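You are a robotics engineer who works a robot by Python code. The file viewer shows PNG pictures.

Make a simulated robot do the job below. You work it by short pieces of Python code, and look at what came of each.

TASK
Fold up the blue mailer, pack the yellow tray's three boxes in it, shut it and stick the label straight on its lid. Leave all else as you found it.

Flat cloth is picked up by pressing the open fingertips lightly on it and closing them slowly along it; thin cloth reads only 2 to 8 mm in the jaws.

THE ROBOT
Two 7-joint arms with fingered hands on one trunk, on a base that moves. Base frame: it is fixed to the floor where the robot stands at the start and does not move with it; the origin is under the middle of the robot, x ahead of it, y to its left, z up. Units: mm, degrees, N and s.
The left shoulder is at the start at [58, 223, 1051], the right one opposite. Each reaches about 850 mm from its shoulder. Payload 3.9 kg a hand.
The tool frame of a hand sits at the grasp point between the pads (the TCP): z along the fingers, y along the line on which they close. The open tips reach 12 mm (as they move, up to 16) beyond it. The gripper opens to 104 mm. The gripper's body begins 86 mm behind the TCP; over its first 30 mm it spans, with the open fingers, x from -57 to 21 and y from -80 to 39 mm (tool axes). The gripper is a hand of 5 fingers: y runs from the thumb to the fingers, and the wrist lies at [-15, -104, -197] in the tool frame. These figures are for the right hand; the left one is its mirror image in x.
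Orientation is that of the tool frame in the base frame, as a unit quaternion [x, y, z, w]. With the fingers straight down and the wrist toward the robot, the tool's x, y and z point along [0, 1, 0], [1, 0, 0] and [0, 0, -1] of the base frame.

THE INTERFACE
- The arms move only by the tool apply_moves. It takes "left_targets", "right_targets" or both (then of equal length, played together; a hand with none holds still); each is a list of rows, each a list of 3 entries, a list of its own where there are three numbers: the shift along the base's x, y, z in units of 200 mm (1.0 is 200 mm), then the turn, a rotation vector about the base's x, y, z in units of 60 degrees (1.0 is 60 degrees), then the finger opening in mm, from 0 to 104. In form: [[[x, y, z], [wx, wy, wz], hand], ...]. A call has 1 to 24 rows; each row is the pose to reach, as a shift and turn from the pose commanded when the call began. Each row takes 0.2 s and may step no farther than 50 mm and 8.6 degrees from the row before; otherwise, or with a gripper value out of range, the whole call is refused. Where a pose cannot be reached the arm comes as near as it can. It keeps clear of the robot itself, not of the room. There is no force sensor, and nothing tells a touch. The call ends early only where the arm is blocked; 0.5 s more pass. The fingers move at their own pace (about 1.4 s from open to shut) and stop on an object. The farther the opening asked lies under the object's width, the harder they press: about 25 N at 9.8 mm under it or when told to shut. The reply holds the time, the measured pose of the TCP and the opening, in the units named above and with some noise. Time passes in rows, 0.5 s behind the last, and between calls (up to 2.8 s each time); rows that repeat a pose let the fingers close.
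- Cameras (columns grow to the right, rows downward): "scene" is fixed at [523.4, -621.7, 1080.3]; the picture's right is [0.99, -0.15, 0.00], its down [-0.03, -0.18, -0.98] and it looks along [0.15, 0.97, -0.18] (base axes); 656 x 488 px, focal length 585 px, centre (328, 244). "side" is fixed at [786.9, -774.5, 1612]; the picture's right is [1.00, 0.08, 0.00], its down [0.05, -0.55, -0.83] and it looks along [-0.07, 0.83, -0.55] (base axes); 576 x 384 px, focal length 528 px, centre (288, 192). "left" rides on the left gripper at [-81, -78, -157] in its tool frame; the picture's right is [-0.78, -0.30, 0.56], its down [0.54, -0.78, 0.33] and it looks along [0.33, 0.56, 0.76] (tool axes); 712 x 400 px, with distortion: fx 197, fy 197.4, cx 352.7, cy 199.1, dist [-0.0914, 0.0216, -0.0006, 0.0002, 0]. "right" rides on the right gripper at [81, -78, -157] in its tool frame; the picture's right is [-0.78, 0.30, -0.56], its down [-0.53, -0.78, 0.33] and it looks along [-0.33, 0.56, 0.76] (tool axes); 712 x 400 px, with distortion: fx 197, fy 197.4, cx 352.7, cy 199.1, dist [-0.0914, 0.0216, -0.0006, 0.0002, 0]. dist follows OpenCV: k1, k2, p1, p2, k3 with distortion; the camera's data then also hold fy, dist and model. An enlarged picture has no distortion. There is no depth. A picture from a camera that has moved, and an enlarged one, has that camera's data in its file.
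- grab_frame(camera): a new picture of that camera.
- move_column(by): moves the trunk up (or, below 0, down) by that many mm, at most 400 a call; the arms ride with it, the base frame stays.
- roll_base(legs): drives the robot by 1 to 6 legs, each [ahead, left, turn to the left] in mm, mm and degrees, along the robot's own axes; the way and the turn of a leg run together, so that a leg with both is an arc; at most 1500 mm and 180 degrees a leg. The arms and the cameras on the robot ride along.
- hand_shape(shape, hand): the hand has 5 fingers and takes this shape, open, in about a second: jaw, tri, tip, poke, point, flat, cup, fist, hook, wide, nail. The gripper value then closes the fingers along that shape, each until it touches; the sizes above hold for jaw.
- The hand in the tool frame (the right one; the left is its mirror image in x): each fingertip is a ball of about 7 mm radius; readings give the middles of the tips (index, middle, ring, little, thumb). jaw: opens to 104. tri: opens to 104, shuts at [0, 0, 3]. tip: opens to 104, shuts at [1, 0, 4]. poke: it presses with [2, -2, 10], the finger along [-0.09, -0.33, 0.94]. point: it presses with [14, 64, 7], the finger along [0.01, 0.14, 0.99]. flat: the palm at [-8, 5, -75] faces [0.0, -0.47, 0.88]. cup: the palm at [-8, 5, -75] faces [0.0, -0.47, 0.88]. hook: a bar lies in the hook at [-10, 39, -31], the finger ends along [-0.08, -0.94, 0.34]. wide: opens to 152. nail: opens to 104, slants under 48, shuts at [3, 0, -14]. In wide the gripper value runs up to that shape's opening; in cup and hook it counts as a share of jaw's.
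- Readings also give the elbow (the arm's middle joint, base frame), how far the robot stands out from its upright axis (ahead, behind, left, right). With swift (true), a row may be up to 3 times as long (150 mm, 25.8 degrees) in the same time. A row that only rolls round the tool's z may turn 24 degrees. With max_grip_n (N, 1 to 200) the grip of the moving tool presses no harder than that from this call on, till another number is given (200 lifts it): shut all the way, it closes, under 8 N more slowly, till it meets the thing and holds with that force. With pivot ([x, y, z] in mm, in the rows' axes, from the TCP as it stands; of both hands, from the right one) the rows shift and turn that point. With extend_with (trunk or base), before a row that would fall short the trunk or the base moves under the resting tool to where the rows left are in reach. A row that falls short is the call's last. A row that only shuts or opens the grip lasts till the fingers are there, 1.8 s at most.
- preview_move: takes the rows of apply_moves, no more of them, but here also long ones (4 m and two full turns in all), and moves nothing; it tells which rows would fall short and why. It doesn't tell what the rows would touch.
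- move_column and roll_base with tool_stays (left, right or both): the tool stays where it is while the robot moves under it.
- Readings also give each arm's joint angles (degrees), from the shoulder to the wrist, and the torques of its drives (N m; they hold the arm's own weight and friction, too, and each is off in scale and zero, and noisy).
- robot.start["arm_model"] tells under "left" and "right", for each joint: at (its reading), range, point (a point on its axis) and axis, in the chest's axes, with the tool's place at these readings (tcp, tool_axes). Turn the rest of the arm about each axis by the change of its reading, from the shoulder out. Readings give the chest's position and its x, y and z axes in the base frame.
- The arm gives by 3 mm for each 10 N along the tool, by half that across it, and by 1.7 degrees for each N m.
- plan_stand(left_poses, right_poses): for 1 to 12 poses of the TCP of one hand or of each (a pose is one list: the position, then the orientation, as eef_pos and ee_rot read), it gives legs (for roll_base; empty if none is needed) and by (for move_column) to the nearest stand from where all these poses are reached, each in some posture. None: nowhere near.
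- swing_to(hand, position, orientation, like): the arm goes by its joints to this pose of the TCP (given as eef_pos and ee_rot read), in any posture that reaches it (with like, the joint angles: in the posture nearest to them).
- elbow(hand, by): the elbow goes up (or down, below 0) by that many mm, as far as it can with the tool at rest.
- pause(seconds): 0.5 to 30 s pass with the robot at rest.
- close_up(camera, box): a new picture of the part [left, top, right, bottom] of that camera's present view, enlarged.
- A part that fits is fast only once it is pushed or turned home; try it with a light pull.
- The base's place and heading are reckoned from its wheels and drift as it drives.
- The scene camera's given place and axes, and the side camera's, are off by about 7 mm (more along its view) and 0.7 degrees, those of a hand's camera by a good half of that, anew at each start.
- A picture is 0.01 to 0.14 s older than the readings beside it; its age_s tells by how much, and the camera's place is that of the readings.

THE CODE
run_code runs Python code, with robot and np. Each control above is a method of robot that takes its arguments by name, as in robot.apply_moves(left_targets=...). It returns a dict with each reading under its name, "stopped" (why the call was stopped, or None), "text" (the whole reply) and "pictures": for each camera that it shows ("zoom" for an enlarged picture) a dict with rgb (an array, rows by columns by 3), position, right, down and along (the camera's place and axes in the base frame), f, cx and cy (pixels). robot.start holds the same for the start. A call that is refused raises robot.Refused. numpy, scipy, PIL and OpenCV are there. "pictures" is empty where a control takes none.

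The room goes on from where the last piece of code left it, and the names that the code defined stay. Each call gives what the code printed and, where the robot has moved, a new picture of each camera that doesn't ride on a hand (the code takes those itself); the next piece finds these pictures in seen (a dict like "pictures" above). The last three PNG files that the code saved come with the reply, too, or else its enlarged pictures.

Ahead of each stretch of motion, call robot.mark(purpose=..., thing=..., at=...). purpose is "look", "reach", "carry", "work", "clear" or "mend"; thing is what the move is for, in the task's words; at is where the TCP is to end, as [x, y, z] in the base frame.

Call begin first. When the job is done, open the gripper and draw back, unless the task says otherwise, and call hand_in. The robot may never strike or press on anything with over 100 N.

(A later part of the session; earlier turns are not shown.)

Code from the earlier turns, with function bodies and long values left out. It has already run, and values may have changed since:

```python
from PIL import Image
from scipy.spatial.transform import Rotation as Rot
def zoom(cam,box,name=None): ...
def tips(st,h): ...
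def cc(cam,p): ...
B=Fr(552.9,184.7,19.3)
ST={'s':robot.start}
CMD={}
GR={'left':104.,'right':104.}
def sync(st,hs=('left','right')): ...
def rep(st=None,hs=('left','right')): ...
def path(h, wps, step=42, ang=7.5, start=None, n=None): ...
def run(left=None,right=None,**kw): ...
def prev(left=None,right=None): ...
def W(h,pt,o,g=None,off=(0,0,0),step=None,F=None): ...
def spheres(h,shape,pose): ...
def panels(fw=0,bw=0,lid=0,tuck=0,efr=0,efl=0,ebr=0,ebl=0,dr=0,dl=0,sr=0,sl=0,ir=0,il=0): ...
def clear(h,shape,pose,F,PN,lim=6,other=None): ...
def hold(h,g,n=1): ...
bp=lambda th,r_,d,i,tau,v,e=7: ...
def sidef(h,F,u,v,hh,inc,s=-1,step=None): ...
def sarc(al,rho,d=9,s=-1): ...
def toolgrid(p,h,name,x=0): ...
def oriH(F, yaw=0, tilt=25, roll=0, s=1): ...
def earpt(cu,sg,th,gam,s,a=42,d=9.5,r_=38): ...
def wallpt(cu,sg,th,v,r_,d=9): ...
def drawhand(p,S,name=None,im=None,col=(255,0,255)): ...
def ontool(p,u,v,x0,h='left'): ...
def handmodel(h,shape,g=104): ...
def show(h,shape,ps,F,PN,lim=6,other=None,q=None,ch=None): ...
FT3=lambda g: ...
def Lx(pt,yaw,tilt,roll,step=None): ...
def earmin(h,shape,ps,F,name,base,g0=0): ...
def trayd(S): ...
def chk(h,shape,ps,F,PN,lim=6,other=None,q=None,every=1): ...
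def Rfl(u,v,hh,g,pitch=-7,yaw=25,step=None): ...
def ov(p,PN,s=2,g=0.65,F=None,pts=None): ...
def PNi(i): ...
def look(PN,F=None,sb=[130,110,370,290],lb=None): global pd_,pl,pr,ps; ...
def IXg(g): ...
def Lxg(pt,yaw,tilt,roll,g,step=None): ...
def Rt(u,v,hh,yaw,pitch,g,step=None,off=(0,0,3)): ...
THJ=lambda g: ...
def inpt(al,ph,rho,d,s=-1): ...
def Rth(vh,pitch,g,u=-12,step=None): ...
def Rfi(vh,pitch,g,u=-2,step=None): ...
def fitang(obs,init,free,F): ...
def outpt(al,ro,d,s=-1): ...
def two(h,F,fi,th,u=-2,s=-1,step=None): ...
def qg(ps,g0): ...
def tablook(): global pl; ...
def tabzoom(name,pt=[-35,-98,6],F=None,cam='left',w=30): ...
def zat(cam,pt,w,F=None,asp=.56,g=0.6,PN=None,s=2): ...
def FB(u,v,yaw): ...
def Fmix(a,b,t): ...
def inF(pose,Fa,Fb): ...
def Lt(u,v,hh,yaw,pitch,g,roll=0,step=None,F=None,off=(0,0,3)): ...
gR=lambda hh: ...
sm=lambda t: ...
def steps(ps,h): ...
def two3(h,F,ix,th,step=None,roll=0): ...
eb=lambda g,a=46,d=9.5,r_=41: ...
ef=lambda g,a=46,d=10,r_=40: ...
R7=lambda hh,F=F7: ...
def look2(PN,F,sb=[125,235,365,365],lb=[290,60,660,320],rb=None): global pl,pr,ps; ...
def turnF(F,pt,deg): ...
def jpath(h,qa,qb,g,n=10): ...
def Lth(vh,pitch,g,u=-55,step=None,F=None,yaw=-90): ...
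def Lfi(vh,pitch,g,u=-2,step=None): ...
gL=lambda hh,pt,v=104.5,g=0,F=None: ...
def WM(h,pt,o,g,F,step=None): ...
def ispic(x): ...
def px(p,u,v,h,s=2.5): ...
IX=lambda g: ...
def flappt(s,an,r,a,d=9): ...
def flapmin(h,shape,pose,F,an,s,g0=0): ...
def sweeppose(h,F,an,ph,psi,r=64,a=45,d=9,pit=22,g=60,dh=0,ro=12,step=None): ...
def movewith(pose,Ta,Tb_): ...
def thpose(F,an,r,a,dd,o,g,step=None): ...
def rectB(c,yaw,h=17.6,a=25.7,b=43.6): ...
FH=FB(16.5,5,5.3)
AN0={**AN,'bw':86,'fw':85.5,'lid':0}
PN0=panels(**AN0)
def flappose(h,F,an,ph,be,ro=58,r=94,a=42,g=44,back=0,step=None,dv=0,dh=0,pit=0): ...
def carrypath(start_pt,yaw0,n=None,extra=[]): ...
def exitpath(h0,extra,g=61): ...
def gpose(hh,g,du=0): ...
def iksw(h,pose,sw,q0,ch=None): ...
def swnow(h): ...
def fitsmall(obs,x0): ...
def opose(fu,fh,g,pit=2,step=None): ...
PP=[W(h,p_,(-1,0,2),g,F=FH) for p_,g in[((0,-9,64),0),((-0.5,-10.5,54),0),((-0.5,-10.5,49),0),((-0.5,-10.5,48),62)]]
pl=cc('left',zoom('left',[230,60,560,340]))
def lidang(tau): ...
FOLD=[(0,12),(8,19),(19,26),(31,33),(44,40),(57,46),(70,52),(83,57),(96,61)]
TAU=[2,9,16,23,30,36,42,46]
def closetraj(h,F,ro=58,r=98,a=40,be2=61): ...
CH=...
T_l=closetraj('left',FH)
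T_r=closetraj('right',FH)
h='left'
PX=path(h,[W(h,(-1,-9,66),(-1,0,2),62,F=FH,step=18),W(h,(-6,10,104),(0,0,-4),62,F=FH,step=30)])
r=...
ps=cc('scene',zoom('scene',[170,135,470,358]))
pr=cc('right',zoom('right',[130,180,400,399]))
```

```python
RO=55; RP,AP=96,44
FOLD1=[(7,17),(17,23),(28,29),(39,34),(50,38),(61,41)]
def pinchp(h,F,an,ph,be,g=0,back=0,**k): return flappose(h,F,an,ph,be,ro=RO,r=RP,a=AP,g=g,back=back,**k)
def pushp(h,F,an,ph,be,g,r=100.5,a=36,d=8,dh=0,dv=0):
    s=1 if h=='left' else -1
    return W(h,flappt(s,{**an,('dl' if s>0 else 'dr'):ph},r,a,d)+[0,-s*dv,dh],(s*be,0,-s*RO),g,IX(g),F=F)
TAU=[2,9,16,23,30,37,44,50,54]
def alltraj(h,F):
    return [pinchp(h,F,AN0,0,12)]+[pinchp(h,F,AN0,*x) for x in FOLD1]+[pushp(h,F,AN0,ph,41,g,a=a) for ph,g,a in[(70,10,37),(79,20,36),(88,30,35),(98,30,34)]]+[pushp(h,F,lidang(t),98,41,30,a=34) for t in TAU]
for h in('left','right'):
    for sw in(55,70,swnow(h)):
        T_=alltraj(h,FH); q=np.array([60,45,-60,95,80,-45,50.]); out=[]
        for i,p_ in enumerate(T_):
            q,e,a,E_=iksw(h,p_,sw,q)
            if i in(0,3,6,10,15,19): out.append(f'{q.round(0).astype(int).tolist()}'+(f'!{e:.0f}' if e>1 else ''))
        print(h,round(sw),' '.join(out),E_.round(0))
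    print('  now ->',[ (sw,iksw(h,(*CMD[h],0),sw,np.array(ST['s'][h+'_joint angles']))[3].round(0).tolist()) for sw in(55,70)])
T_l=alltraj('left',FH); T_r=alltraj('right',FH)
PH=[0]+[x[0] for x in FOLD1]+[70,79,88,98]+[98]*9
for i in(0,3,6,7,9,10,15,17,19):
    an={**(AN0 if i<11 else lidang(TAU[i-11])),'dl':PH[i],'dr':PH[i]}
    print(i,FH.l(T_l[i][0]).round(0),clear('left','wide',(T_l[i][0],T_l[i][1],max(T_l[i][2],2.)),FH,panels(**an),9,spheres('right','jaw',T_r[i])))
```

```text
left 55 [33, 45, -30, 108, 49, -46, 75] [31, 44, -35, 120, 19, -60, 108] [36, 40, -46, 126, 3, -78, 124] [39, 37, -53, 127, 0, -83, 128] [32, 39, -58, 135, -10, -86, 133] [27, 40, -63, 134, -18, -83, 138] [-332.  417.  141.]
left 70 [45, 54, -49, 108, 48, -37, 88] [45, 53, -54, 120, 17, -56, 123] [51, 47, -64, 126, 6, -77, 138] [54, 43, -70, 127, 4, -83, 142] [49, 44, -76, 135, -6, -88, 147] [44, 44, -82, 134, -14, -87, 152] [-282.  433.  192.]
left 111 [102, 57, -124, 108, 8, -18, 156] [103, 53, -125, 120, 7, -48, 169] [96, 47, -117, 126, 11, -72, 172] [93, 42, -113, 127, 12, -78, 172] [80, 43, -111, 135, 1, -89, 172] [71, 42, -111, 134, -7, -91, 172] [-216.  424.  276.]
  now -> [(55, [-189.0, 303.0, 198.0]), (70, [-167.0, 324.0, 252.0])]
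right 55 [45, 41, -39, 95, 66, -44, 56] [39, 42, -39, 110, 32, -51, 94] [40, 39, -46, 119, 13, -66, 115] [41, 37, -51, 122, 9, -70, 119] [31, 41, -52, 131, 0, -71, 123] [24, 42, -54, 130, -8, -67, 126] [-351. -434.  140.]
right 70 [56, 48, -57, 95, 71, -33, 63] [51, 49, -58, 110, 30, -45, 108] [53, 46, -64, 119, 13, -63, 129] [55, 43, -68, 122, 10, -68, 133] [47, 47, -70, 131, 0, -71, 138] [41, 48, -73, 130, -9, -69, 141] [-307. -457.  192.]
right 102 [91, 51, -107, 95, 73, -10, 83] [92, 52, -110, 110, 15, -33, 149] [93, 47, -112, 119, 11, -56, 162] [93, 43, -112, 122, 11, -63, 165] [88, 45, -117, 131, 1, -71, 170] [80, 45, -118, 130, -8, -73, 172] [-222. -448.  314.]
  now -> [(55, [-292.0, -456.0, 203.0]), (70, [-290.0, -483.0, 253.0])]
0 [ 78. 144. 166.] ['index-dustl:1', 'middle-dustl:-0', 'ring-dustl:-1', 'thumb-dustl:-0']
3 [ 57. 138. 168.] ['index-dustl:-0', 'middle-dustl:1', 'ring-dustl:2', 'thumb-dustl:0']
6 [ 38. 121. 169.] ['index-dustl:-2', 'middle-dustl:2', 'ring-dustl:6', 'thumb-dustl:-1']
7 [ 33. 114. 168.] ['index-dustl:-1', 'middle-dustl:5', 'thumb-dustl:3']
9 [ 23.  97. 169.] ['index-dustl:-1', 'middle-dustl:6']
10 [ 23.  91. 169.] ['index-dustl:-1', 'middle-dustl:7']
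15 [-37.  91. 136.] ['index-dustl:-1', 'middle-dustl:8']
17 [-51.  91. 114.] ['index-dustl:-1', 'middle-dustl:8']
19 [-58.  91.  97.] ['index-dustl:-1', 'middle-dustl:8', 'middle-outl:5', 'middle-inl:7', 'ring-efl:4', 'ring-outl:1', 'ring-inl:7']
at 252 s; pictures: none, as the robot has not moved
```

```python
r=robot.elbow(hand='left',by=-165); ST['s']=r; sync(r,['left'])
r=robot.elbow(hand='right',by=-120); ST['s']=r; sync(r,['right']); print(swnow('left'),swnow('right')); rep(r)
h='left'
wpL=[W(h,(-10,90,136),(2,0,-20),56,F=FH),W(h,(2,175,178),(6,0,-38),48,F=FH),W(h,(42,203,200),(10,0,-50),44,F=FH),pinchp(h,FH,AN0,0,12,g=44,back=60),pinchp(h,FH,AN0,0,12,g=36,back=28,step=20),pinchp(h,FH,AN0,0,12,g=24,step=16)]
PLp=qg(path(h,wpL,step=38),62)
PRe=[pinchp('right',FH,AN0,0,12,g=g,back=b) for b,g in[(52,44),(40,40),(28,36),(14,30),(0,24)]]
PRp=hold('right',44,len(PLp)-len(PRe))+PRe
chk(h,'wide',PLp,FH,PN0,9); print(steps(PLp,'left'),steps(PRp,'right')); prev(left=PLp,right=PRp)
```

```text
72.47797702305907 70.57003600868002
left tcp [ 11.7  14.9 103.4] err [0.9 2.5 0. ] rot [-0.  -0.2  0. ] grip 61.8 q [70, 22, -78, 106, 35, -91, 84] elb [-162.  327.  259.]
right tcp [ 101.8 -180.   195.8] err [0. 0. 0.] rot [0. 0. 0.] grip 44.6 q [54, 55, -51, 95, 86, -34, 52] elb [-292. -482.  258.]
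0  tcp [ -9.  42. 116.] idx [ 29.  36. 114.] thb [-48.  41. 114.] q [ 80.  33. -88. 114.  42. -79.  94.] 0.0 el [-174.  381.  313.] []
1  tcp [-11.  76. 130.] idx [ 25.  70. 128.] thb [-47.  75. 128.] q [ 74.  43. -80. 119.  42. -75.  91.] 0.0 el [-210.  426.  297.] []
2  tcp [ -8. 110. 145.] idx [ 28. 105. 144.] thb [-44. 108. 143.] q [ 67.  51. -71. 122.  44. -69.  88.] 0.0 el [-251.  463.  285.] []
3  tcp [ -3. 146. 162.] idx [ 30. 141. 162.] thb [-37. 142. 160.] q [ 58.  59. -60. 123.  48. -61.  84.] 0.0 el [-294.  491.  279.] []
4  tcp [  2. 175. 178.] idx [ 34. 171. 179.] thb [-30. 170. 176.] q [ 49.  64. -49. 123.  54. -54.  81.] 0.0 el [-330.  508.  277.] []
5  tcp [ 20. 196. 193.] idx [ 52. 194. 195.] thb [-11. 190. 192.] q [ 41.  66. -39. 119.  60. -48.  77.] 0.0 el [-348.  513.  269.] []
6  tcp [ 50. 201. 200.] idx [ 81. 200. 203.] thb [ 21. 194. 199.] q [ 36.  61. -32. 113.  62. -45.  74.] 0.0 el [-344.  501.  243.] []
7  tcp [ 70. 185. 198.] idx [101. 185. 201.] thb [ 41. 177. 197.] q [ 35.  54. -29. 110.  58. -45.  74.] 0.0 el [-329.  480.  215.] []
8  tcp [ 73. 169. 184.] idx [100. 168. 187.] thb [ 47. 162. 183.] q [ 34.  50. -29. 109.  54. -46.  74.] 0.0 el [-323.  466.  198.] []
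9  tcp [ 75. 156. 175.] idx [ 99. 154. 177.] thb [ 53. 149. 174.] q [ 33.  47. -29. 109.  51. -47.  74.] 0.0 el [-317.  453.  185.] []
10  tcp [ 78. 144. 166.] idx [ 99. 142. 169.] thb [ 59. 138. 165.] q [ 33.  45. -29. 108.  49. -47.  74.] 0.0 el [-313.  442.  175.] []
(np.float64(39.431103284303425), np.float64(7.234424093059264)) (np.float64(14.000000000000005), np.float64(3.063239515398614))
rows 11 every row is in reach
left fingertips at the last pose, as now bent (base frame): [[613.0, 376.0, 989.0], [607.0, 384.0, 975.0], [599.0, 395.0, 963.0], [591.0, 411.0, 959.0], [548.0, 333.0, 985.0]]
right fingertips at the last pose, as now bent (base frame): [[724.0, 108.0, 990.0], [726.0, 99.0, 976.0], [730.0, 87.0, 964.0], [735.0, 69.0, 959.0], [668.0, 91.0, 986.0]]
at 255 s; pictures: scene, side
```

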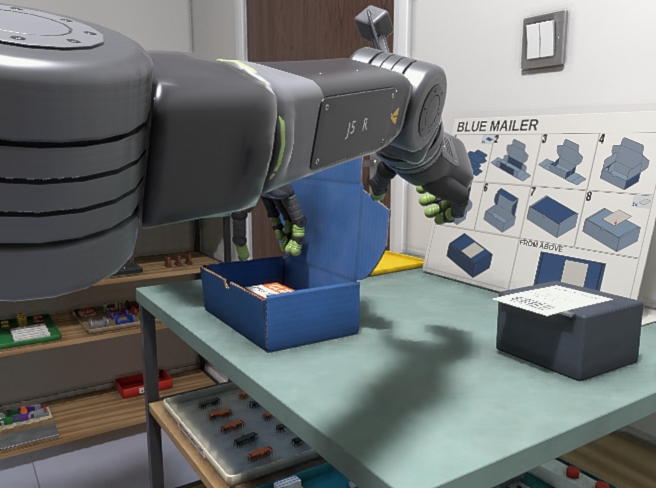

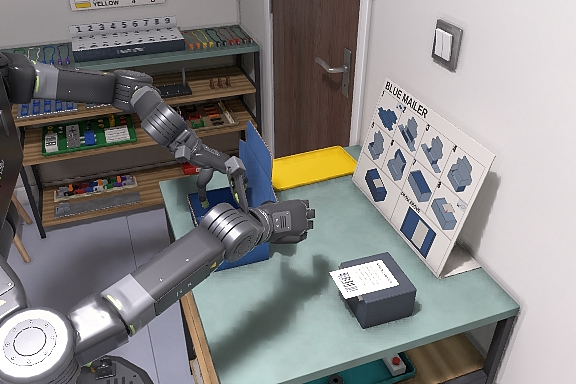

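```python
r=run(left=PLp,right=PRp)
for h in('left','right'): print(h,FH.l(tips(r,h)).round(1).tolist())
pl=cc('left',zoom('left',[230,90,590,360])); Image.fromarray(ov(pl,PN0,F=FH,g=0.7)).save('a.png')
pr=cc('right',zoom('right',[120,90,480,360])); Image.fromarray(ov(pr,PN0,F=FH,g=0.7)).save('b.png')
pd_=cc('side',zoom('side',[150,105,350,238])); Image.fromarray(ov(pd_,PN0,F=FH,g=0.8,s=2.5)).save('c.png')
```

```text
rows 11
left tcp [ 81.2 155.7 166.1] err [ 0.5  0.2 -0.2] rot [ 0.1 -0.1  0.2] grip 23.3 q [49, 56, -54, 109, 45, -36, 93] elb [-299.  489.  244.]
right tcp [ 107.1 -132.3  167.8] err [-0.3 -1.2  1.5] rot [ 0.3  0.  -0.1] grip 24.3 q [54, 48, -55, 95, 72, -34, 62] elb [-272. -458.  239.]
left [[98.1, 142.4, 169.5], [96.8, 150.4, 155.8], [94.7, 163.6, 143.4], [92.4, 181.4, 138.6], [59.3, 136.5, 164.1]]
right [[98.2, -142.6, 169.8], [95.3, -152.1, 157.0], [93.6, -164.2, 144.0], [92.1, -182.5, 140.0], [58.2, -138.9, 166.0]]
at 259 s; pictures: scene, side, a.png, b.png, c.png
```

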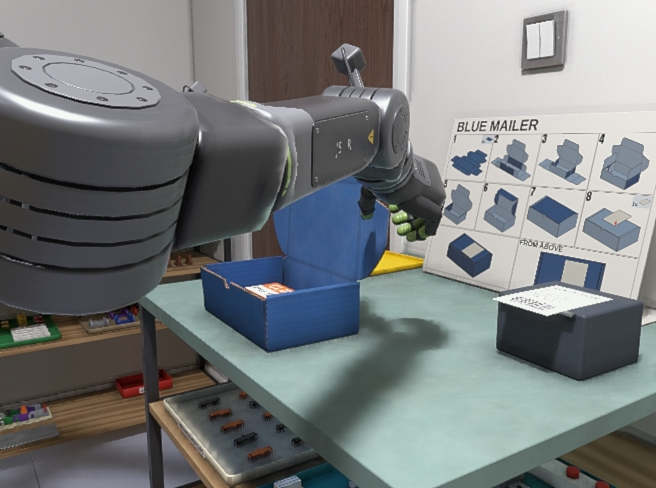

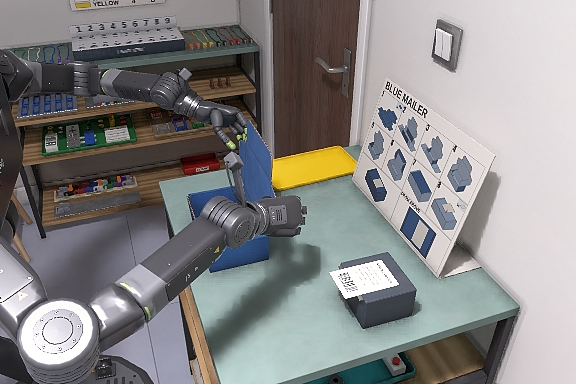

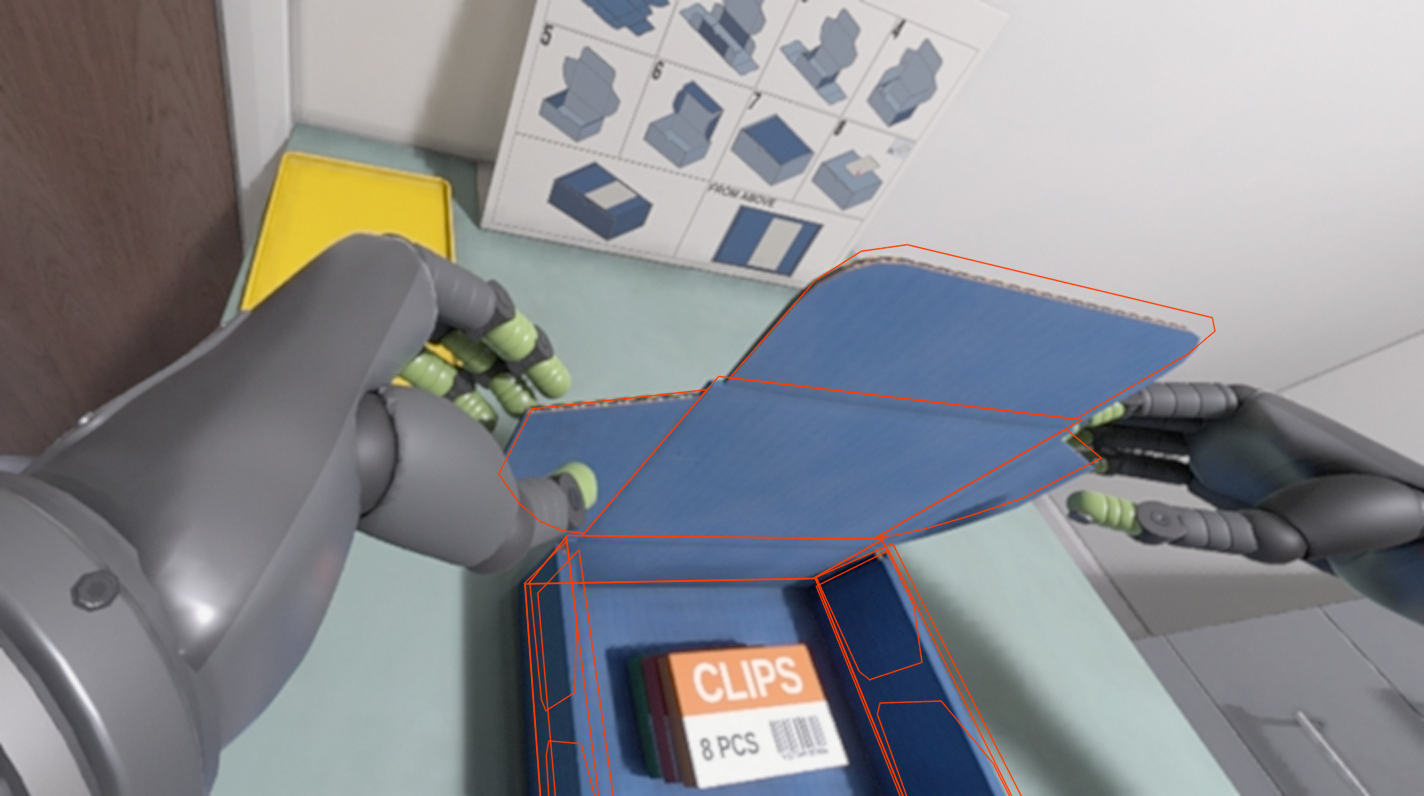

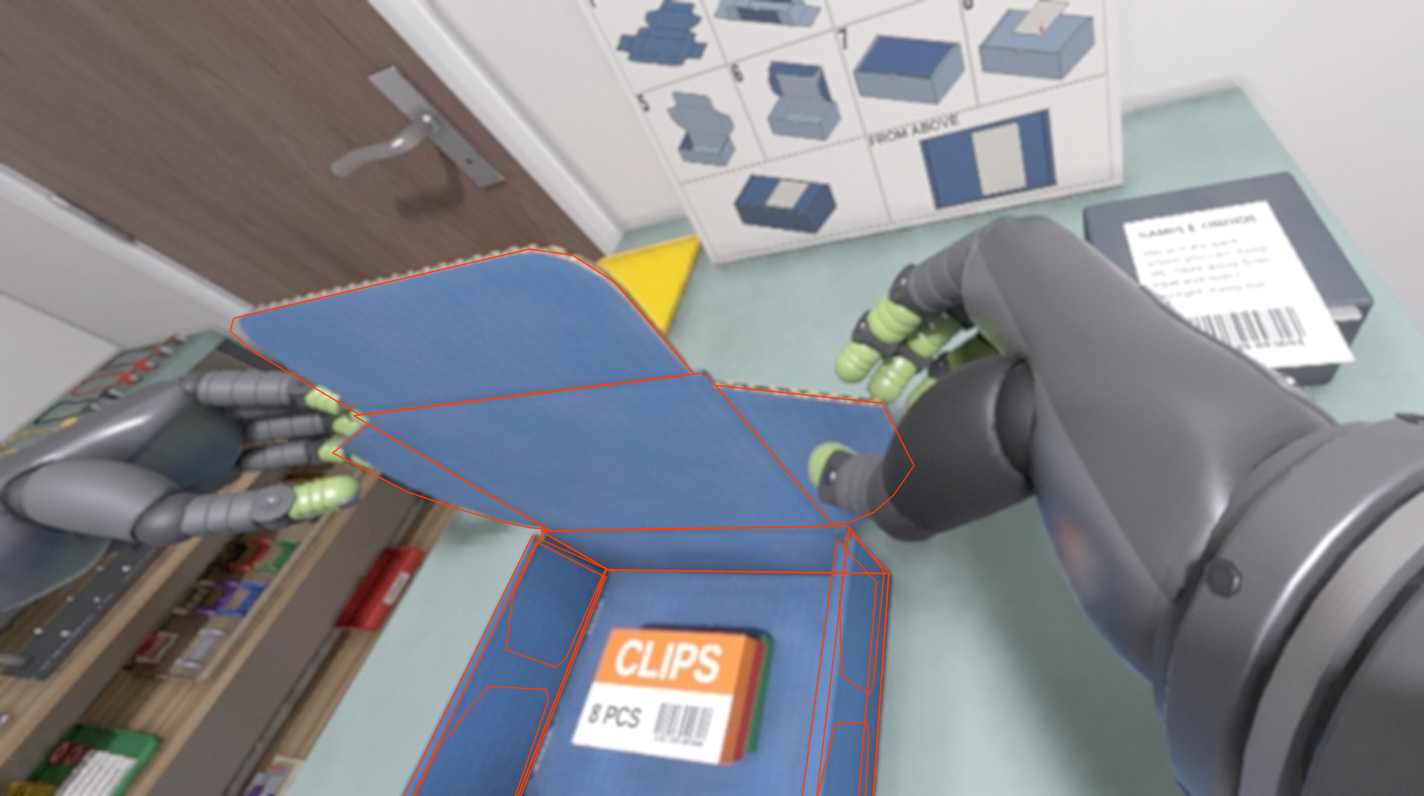

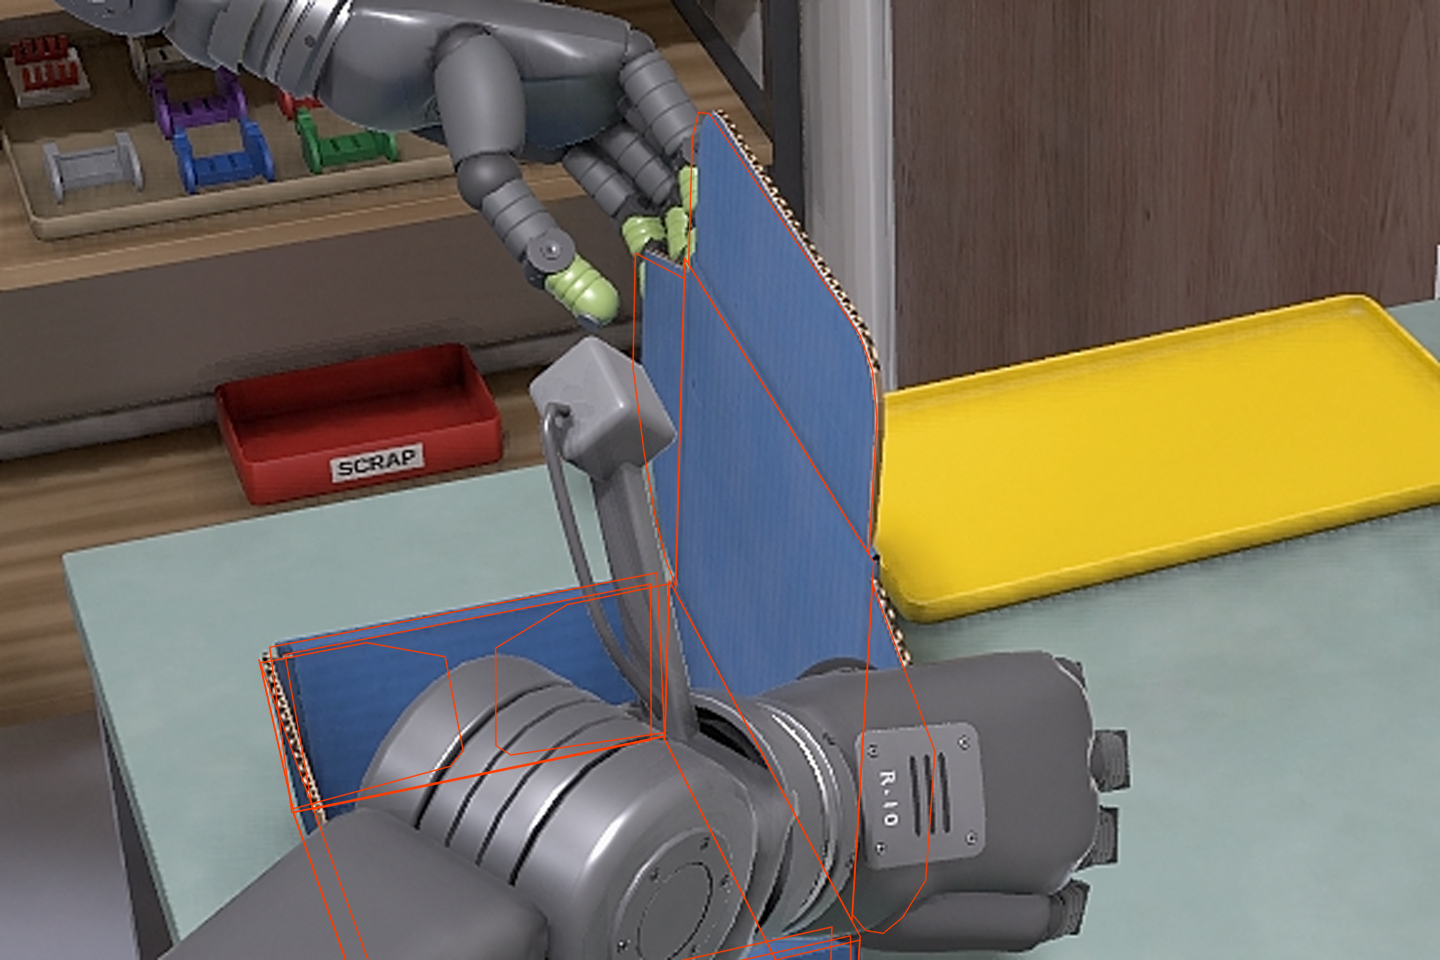

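```python
r=run(left=hold('left',0),right=hold('right',0),max_grip_n=12)
for h in('left','right'): print(h,FH.l(tips(r,h)).round(1).tolist())
pl=cc('left',zoom('left',[230,90,590,360])); Image.fromarray(ov(pl,PN0,F=FH,g=0.7)).save('a.png')
pr=cc('right',zoom('right',[120,90,480,360])); Image.fromarray(ov(pr,PN0,F=FH,g=0.7)).save('b.png')
```

```text
rows 1
left tcp [ 81.4 155.6 165.8] err [ 0.6  0.2 -0.5] rot [ 0.1 -0.1  0.2] grip 0.0 q [49, 56, -54, 108, 46, -36, 93] elb [-299.  489.  244.]
right tcp [ 107.4 -132.2  167.3] err [ 0.1 -1.1  1. ] rot [0.2 0.1 0. ] grip 0.7 q [54, 48, -55, 95, 72, -34, 62] elb [-269. -456.  239.]
left [[85.6, 137.6, 168.2], [85.0, 148.8, 154.4], [78.8, 160.4, 142.7], [74.2, 178.3, 137.4], [72.4, 139.8, 164.0]]
right [[85.0, -139.9, 170.2], [83.6, -149.2, 155.9], [80.6, -161.5, 145.6], [74.4, -179.5, 139.7], [70.8, -140.6, 166.3]]
at 260 s; pictures: scene, side, a.png, b.png
```

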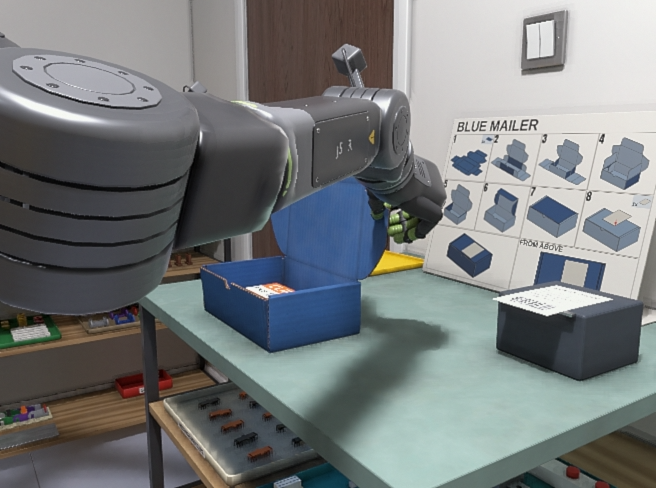

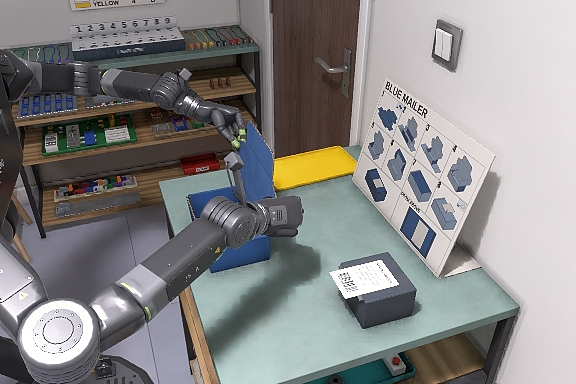

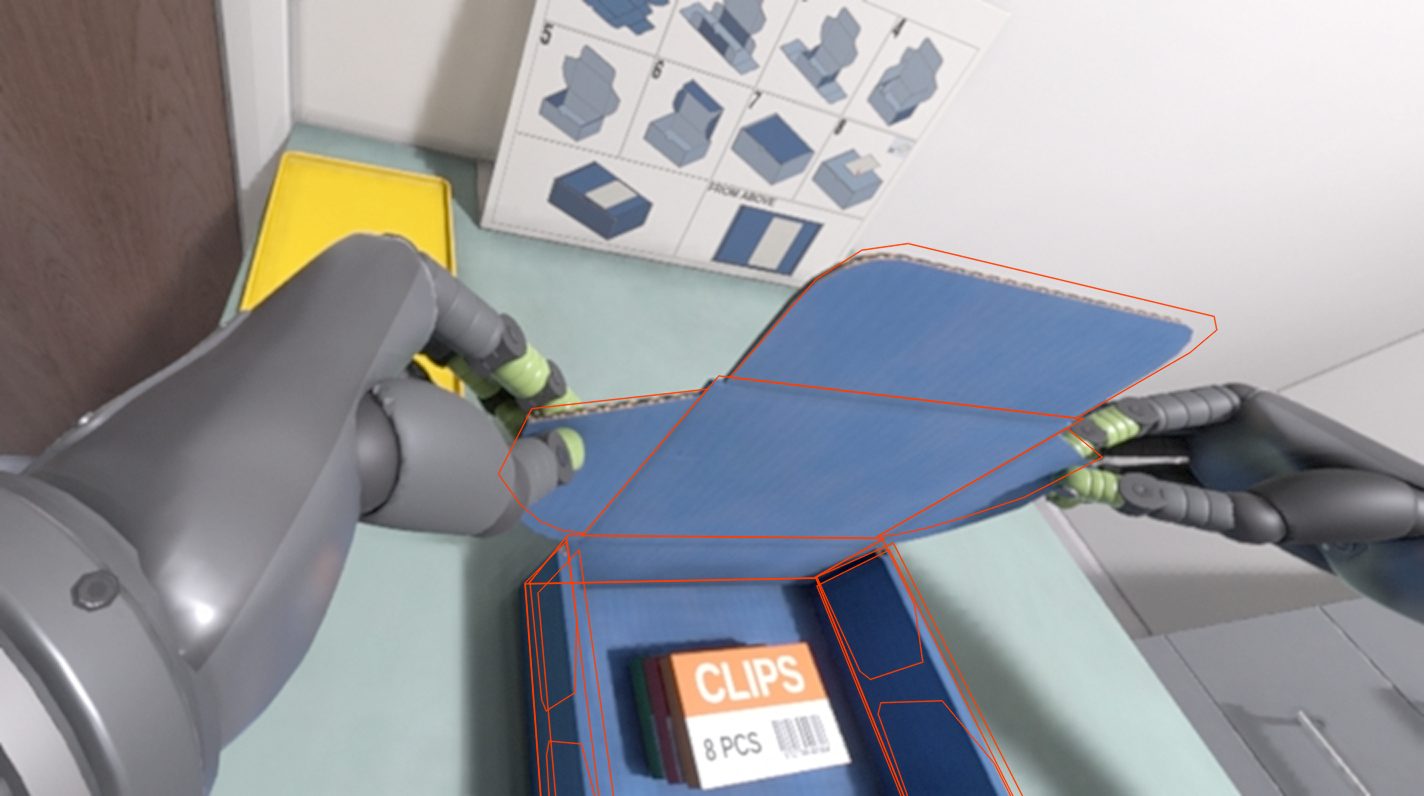

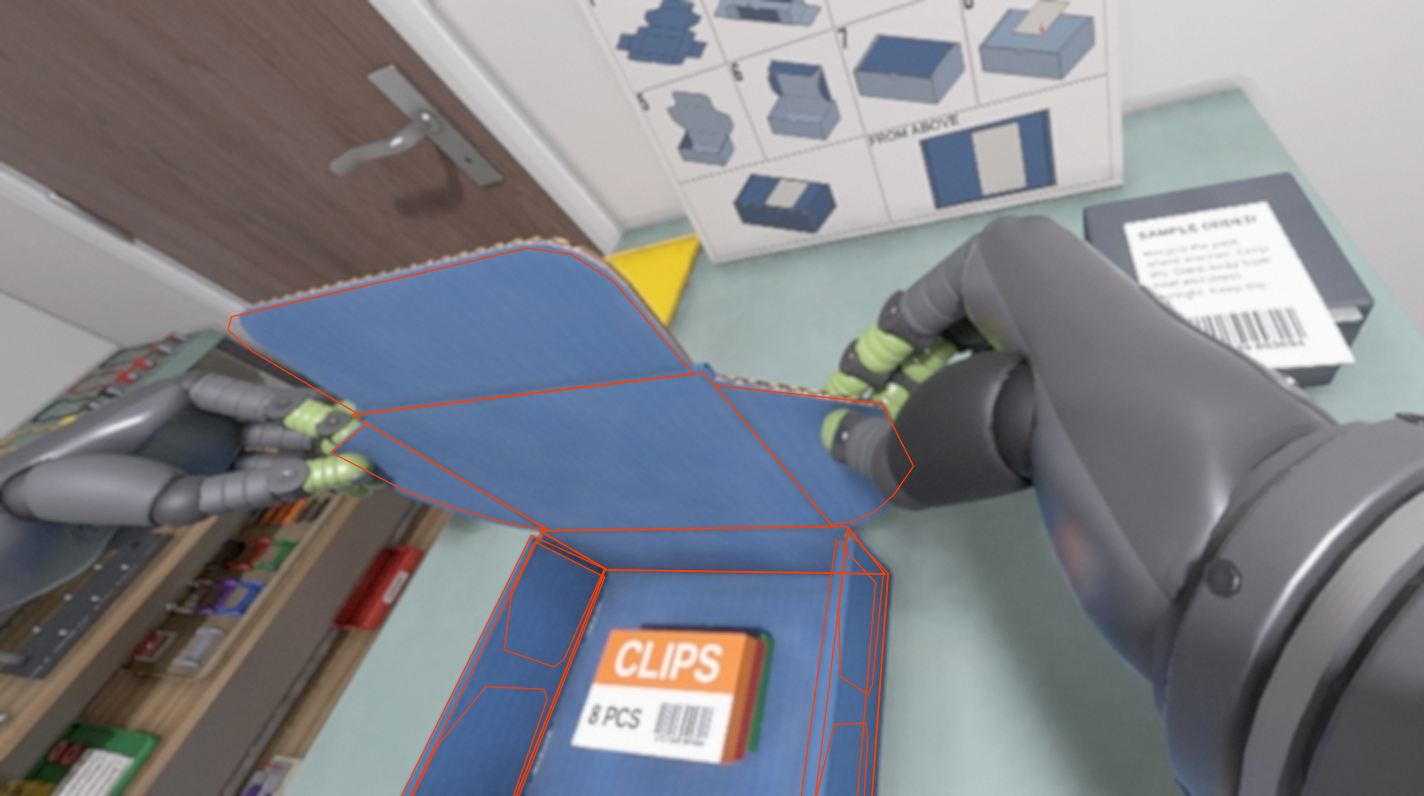

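```python
FOLD1=[(5,20),(13,27),(24,33),(37,38),(50,41),(61,42)]
PF={h:[pinchp(h,FH,AN0,*x,dh=-1,dv=0.5) for x in FOLD1] for h in('left','right')}
print(steps(PF['left'],'left'),steps(PF['right'],'right'))
robot.mark(purpose='work',thing="fold both of the mailer's dust flaps in",at=PF['right'][-1][0].round(0).tolist())
r=run(left=PF['left'],right=PF['right'])
for h in('left','right'): print(h,FH.l(tips(r,h)).round(1).tolist())
PN1=panels(**{**AN0,'dl':61,'dr':61})
pl=cc('left',zoom('left',[230,70,590,360])); Image.fromarray(ov(pl,PN1,F=FH,g=0.7)).save('a.png')
pr=cc('right',zoom('right',[120,70,480,360])); Image.fromarray(ov(pr,PN1,F=FH,g=0.7)).save('b.png')
ps=cc('scene',zoom('scene',[170,135,470,358])); Image.fromarray(ov(ps,PN1,F=FH,g=0.65)).save('c.png')
```

```text
(np.float64(10.17511098253406), np.float64(8.0)) (np.float64(10.175110982533969), np.float64(7.999999999999997))
rows 6
left tcp [ 44.1 132.4 168. ] err [ 0.5  4.2 -0. ] rot [ 0.2 -0.2  0.5] grip 0.0 q [39, 40, -49, 126, 2, -80, 127] elb [-287.  423.  172.]
right tcp [  66.6 -116.5  170.9] err [ 0.8 -5.4  2.9] rot [ 0.1 -0.3 -0.6] grip 0.1 q [40, 40, -47, 120, 12, -67, 117] elb [-281. -424.  177.]
left [[49.0, 123.4, 170.1], [40.3, 130.9, 156.7], [28.7, 136.1, 146.3], [17.8, 151.4, 139.8], [36.1, 117.3, 167.7]]
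right [[49.9, -124.7, 173.3], [41.3, -131.7, 160.0], [29.9, -139.9, 149.1], [18.8, -153.2, 143.0], [35.0, -118.2, 169.8]]
at 262 s; pictures: scene, side, a.png, b.png, c.png
```

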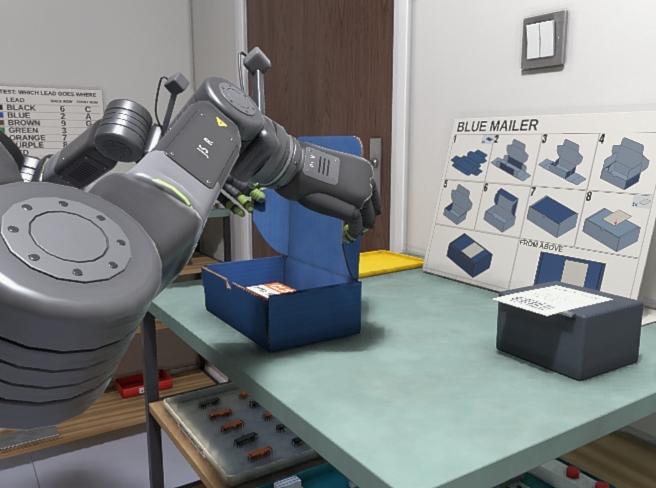

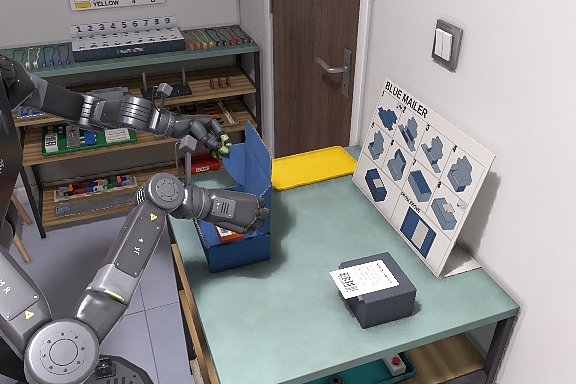

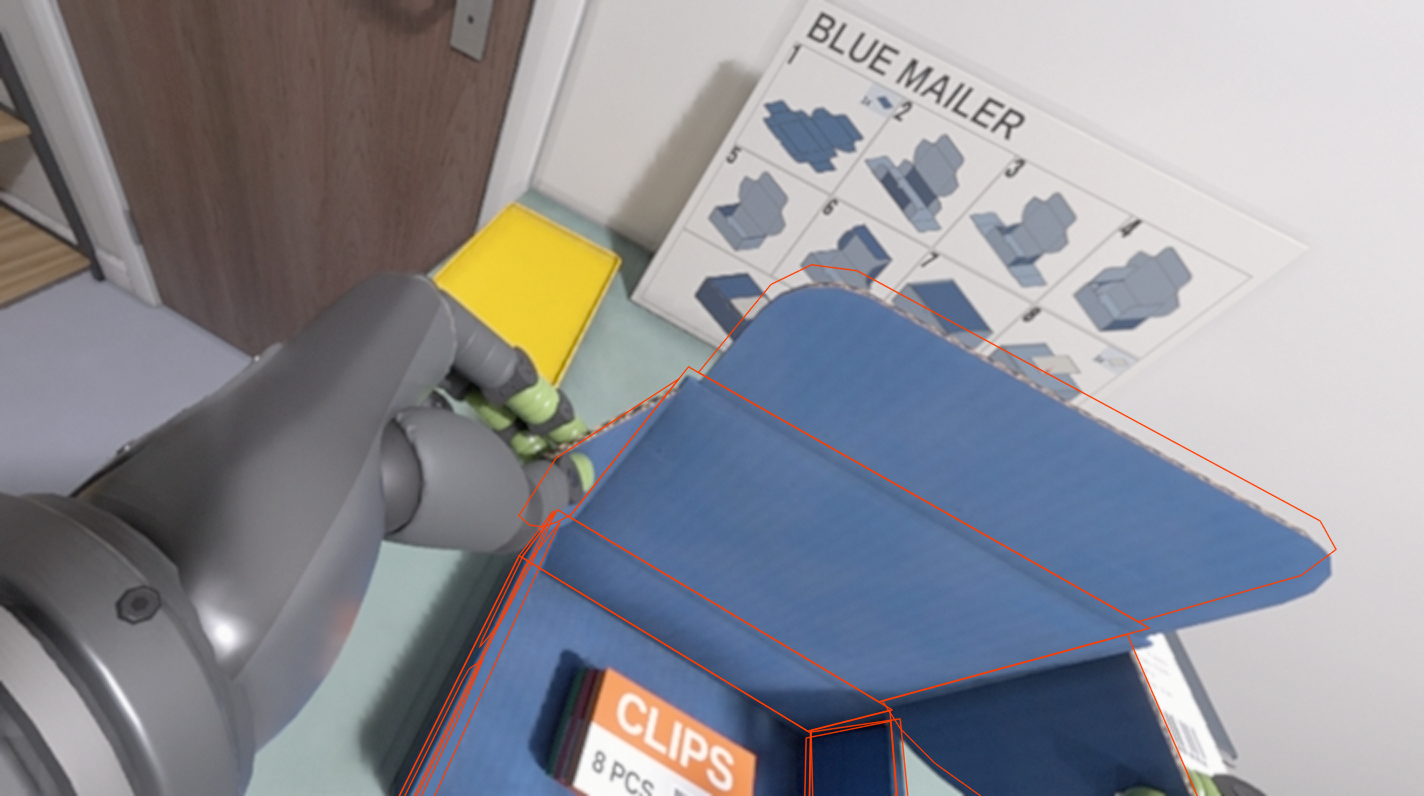

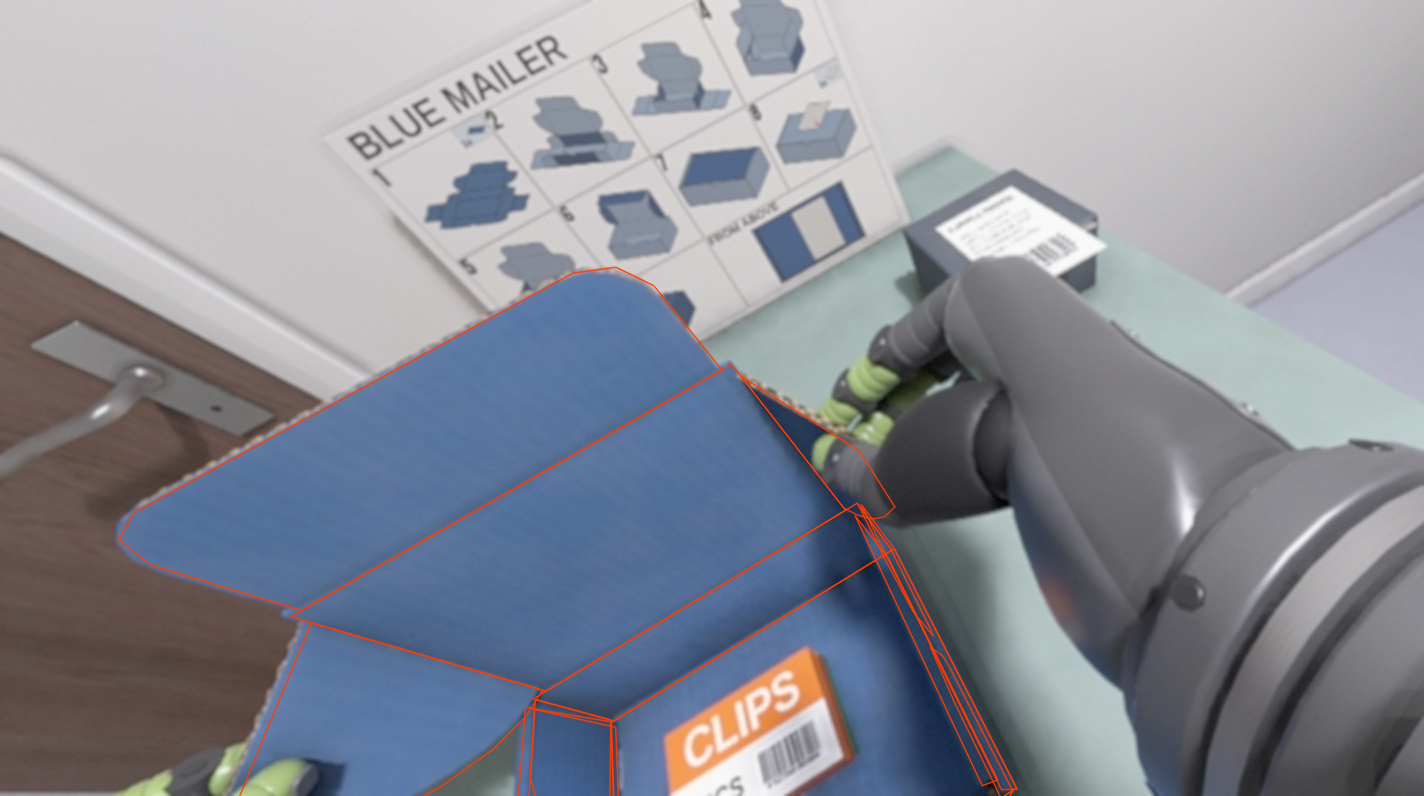

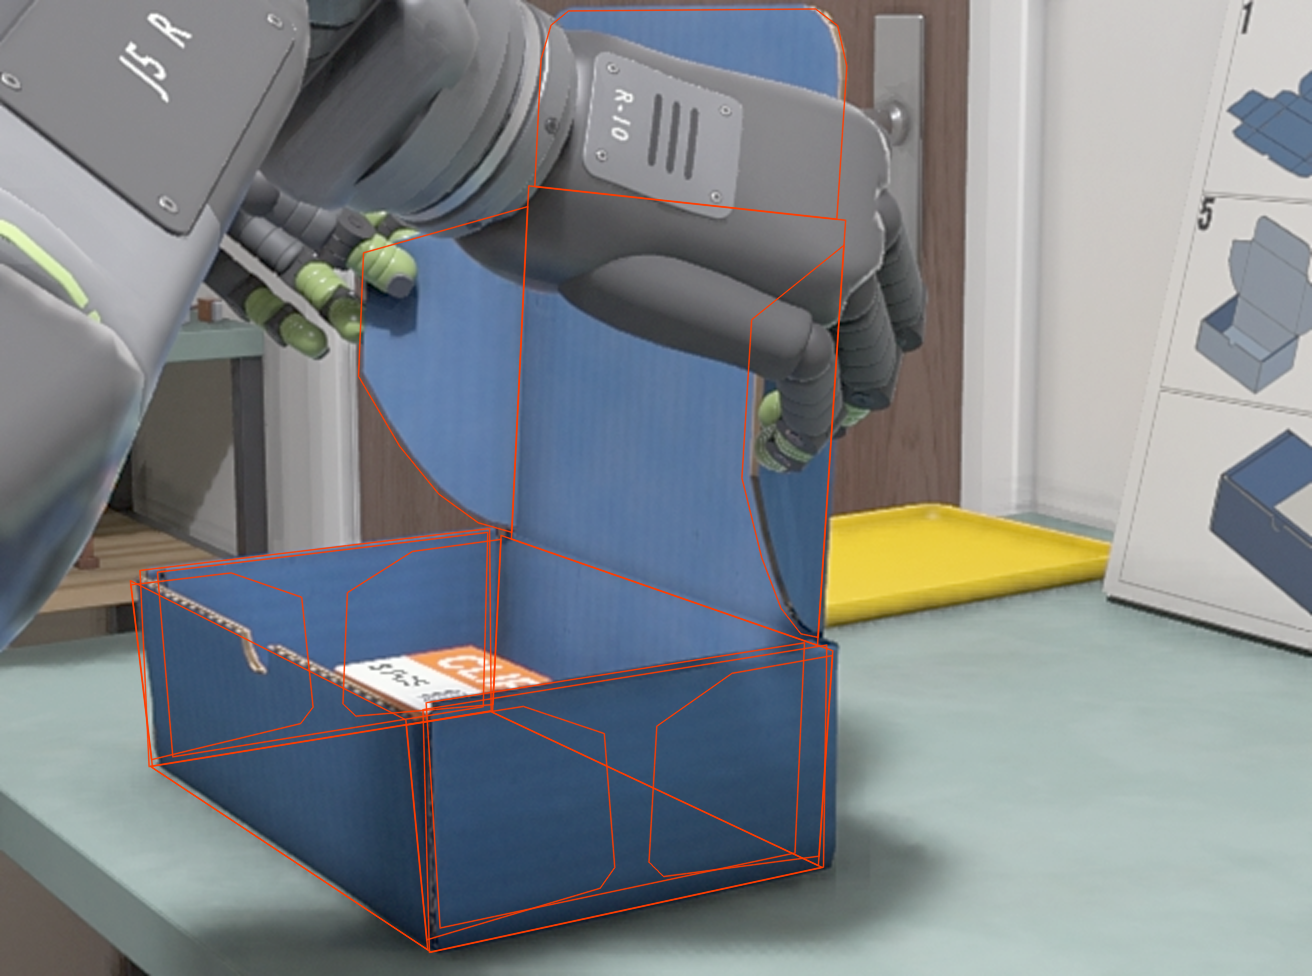

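```python
import inspect
ANc={**AN0,'dl':60,'dr':60}
pa,ia=zat('side',(30,0,120),110,F=FH,PN=panels(**ANc),s=2)
pb,ib=zat('scene',(30,0,130),130,F=FH,PN=panels(**ANc),s=2)
Image.fromarray(ia).save('a.png');Image.fromarray(ib).save('b.png')
print(AN0,RO,RP,AP,GR)
for h,sh in(('left','wide'),('right','jaw')):
    ps=[pushp(h,FH,AN0,ph,41,g,a=a) for ph,g,a in[(70,10,37),(79,20,36),(88,30,35),(98,30,34)]]+[pushp(h,FH,lidang(t),98,41,30,a=34) for t in (2,9,16,23,30,37,44,50,52)]
    PNs=[panels(**{**AN0,'dl':ph,'dr':ph}) for ph in(70,79,88,98)]+[panels(**{**lidang(t),'dl':98,'dr':98}) for t in (2,9,16,23,30,37,44,50,52)]
    print(h,steps(ps,h)); chk(h,sh,ps,FH,lambda i:PNs[i],lim=3)
```

```text
{'fw': 85.5, 'bw': 86, 'lid': 0, 'tuck': 0, 'efr': 90, 'efl': 90, 'ebr': 90, 'ebl': 90, 'dr': 0, 'dl': 0, 'sr': 90, 'sl': 90, 'ir': 180, 'il': 180} 55 96 44 {'left': 0, 'right': 0}
left (np.float64(16.27502334363238), np.float64(1.0000000000000069))
0  tcp [ 33. 114. 168.] idx [ 48. 118. 171.] thb [ 25. 105. 167.] q [ 24.  25. -30. 127.  -2. -80. 106.] 0.0 el [-323.  350.   98.] ['index-dustl:-1', 'thumb-dustl:3']
1  tcp [ 28. 106. 169.] idx [ 46. 112. 171.] thb [ 15.  93. 167.] q [ 19.  16. -24. 127.  -6. -80.  96.] 0.0 el [-339.  303.   74.] ['index-dustl:-1']
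2  tcp [ 23.  97. 169.] idx [ 45. 107. 171.] thb [  7.  81. 167.] q [ 19.  15. -26. 128.  -8. -81.  96.] 0.0 el [-338.  296.   72.] ['index-dustl:-1']
3  tcp [ 23.  91. 169.] idx [ 45. 101. 171.] thb [  7.  74. 167.] q [ 20.  14. -27. 127.  -9. -81.  97.] 0.0 el [-336.  292.   72.] ['index-dustl:-1']
4  tcp [  9.  91. 165.] idx [ 31. 101. 168.] thb [ -7.  74. 164.] q [ 17.  14. -27. 129. -10. -82.  96.] 0.0 el [-349.  289.   66.] ['index-dustl:-1']
5  tcp [ -6.  91. 160.] idx [ 15. 101. 163.] thb [-23.  74. 159.] q [ 14.  13. -27. 132. -12. -82.  96.] 0.0 el [-365.  286.   60.] ['index-dustl:-1']
6  tcp [-17.  91. 153.] idx [  4. 101. 156.] thb [-34.  74. 152.] q [ 12.  13. -27. 133. -14. -81.  96.] 0.0 el [-380.  284.   56.] ['index-dustl:-1']
7  tcp [-28.  91. 145.] idx [ -6. 101. 148.] thb [-44.  74. 144.] q [  9.  13. -28. 134. -15. -79.  96.] 0.0 el [-395.  284.   53.] ['index-dustl:-1']
8  tcp [-37.  91. 136.] idx [-15. 101. 138.] thb [-53.  74. 135.] q [  6.  13. -28. 135. -17. -78.  96.] 0.0 el [-410.  284.   51.] ['index-dustl:-1']
9  tcp [-45.  91. 125.] idx [-23. 101. 128.] thb [-61.  74. 124.] q [  4.  13. -28. 135. -19. -76.  97.] 0.0 el [-425.  285.   49.] ['index-dustl:-1']
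10  tcp [-51.  91. 114.] idx [-30. 101. 117.] thb [-67.  74. 113.] q [  1.  13. -29. 135. -20. -73.  98.] 0.0 el [-439.  287.   49.] ['index-dustl:-1']
11  tcp [-56.  91. 104.] idx [-34. 101. 107.] thb [-72.  74. 103.] q [ -1.  14. -29. 134. -21. -71.  99.] 0.0 el [-450.  289.   49.] ['index-dustl:-1']
12  tcp [-57.  91. 101.] idx [-35. 101. 103.] thb [-73.  74.  99.] q [ -1.  14. -29. 134. -22. -70.  99.] 0.0 el [-453.  290.   49.] ['index-dustl:-1', 'ring-outl:2']
right (np.float64(16.27502334363246), np.float64(1.0000000000000098))
0  tcp [  33. -114.  168.] idx [  48. -118.  171.] thb [  25. -105.  167.] q [ 27.  24. -27. 120.  10. -71.  95.] 0.0 el [-313. -350.  102.] ['index-dustr:-1', 'thumb-dustr:3']
1  tcp [  28. -106.  169.] idx [  46. -112.  171.] thb [ 15. -93. 167.] q [ 26.  23. -28. 121.   8. -72.  95.] 0.0 el [-314. -345.   99.] ['index-dustr:-1']
2  tcp [ 23. -97. 169.] idx [  45. -107.  171.] thb [  7. -81. 167.] q [ 26.  22. -29. 122.   7. -73.  96.] 0.0 el [-314. -340.   96.] ['index-dustr:-1']
3  tcp [ 23. -91. 169.] idx [  45. -101.  171.] thb [  7. -74. 167.] q [ 26.  21. -30. 122.   6. -73.  96.] 0.0 el [-312. -336.   96.] ['index-dustr:-1']
4  tcp [  9. -91. 165.] idx [  31. -101.  168.] thb [ -7. -74. 164.] q [ 24.  21. -29. 125.   5. -74.  96.] 0.0 el [-325. -336.   89.] ['index-dustr:-1']
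5  tcp [ -6. -91. 160.] idx [  15. -101.  163.] thb [-23. -74. 159.] q [ 21.  21. -29. 127.   3. -74.  95.] 0.0 el [-341. -335.   82.] ['index-dustr:-1']
6  tcp [-17. -91. 153.] idx [   4. -101.  156.] thb [-34. -74. 152.] q [ 18.  21. -28. 129.   2. -74.  94.] 0.0 el [-355. -333.   76.] ['index-dustr:-1']
7  tcp [-28. -91. 145.] idx [  -6. -101.  148.] thb [-44. -74. 144.] q [ 15.  21. -27. 130.   1. -73.  94.] 0.0 el [-370. -332.   71.] ['index-dustr:-1']
8  tcp [-37. -91. 136.] idx [ -15. -101.  138.] thb [-53. -74. 135.] q [ 12.  20. -27. 131.  -1. -71.  93.] 0.0 el [-385. -331.   67.] ['index-dustr:-1']
9  tcp [-45. -91. 125.] idx [ -23. -101.  128.] thb [-61. -74. 124.] q [  9.  20. -27. 131.  -2. -69.  93.] 0.0 el [-400. -330.   63.] ['index-dustr:-1']
10  tcp [-51. -91. 114.] idx [ -30. -101.  117.] thb [-67. -74. 113.] q [  6.  20. -26. 131.  -3. -67.  93.] 0.0 el [-414. -330.   61.] ['index-dustr:-1']
11  tcp [-56. -91. 104.] idx [ -34. -101.  107.] thb [-72. -74. 103.] q [  4.  20. -26. 131.  -4. -65.  93.] 0.0 el [-426. -329.   59.] ['index-dustr:-1']
12  tcp [-57. -91. 101.] idx [ -35. -101.  103.] thb [-73. -74.  99.] q [  3.  20. -26. 131.  -5. -64.  93.] 0.0 el [-429. -329.   59.] ['index-dustr:-1', 'ring-outr:2']
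at 262 s; pictures: a.png, b.png
```

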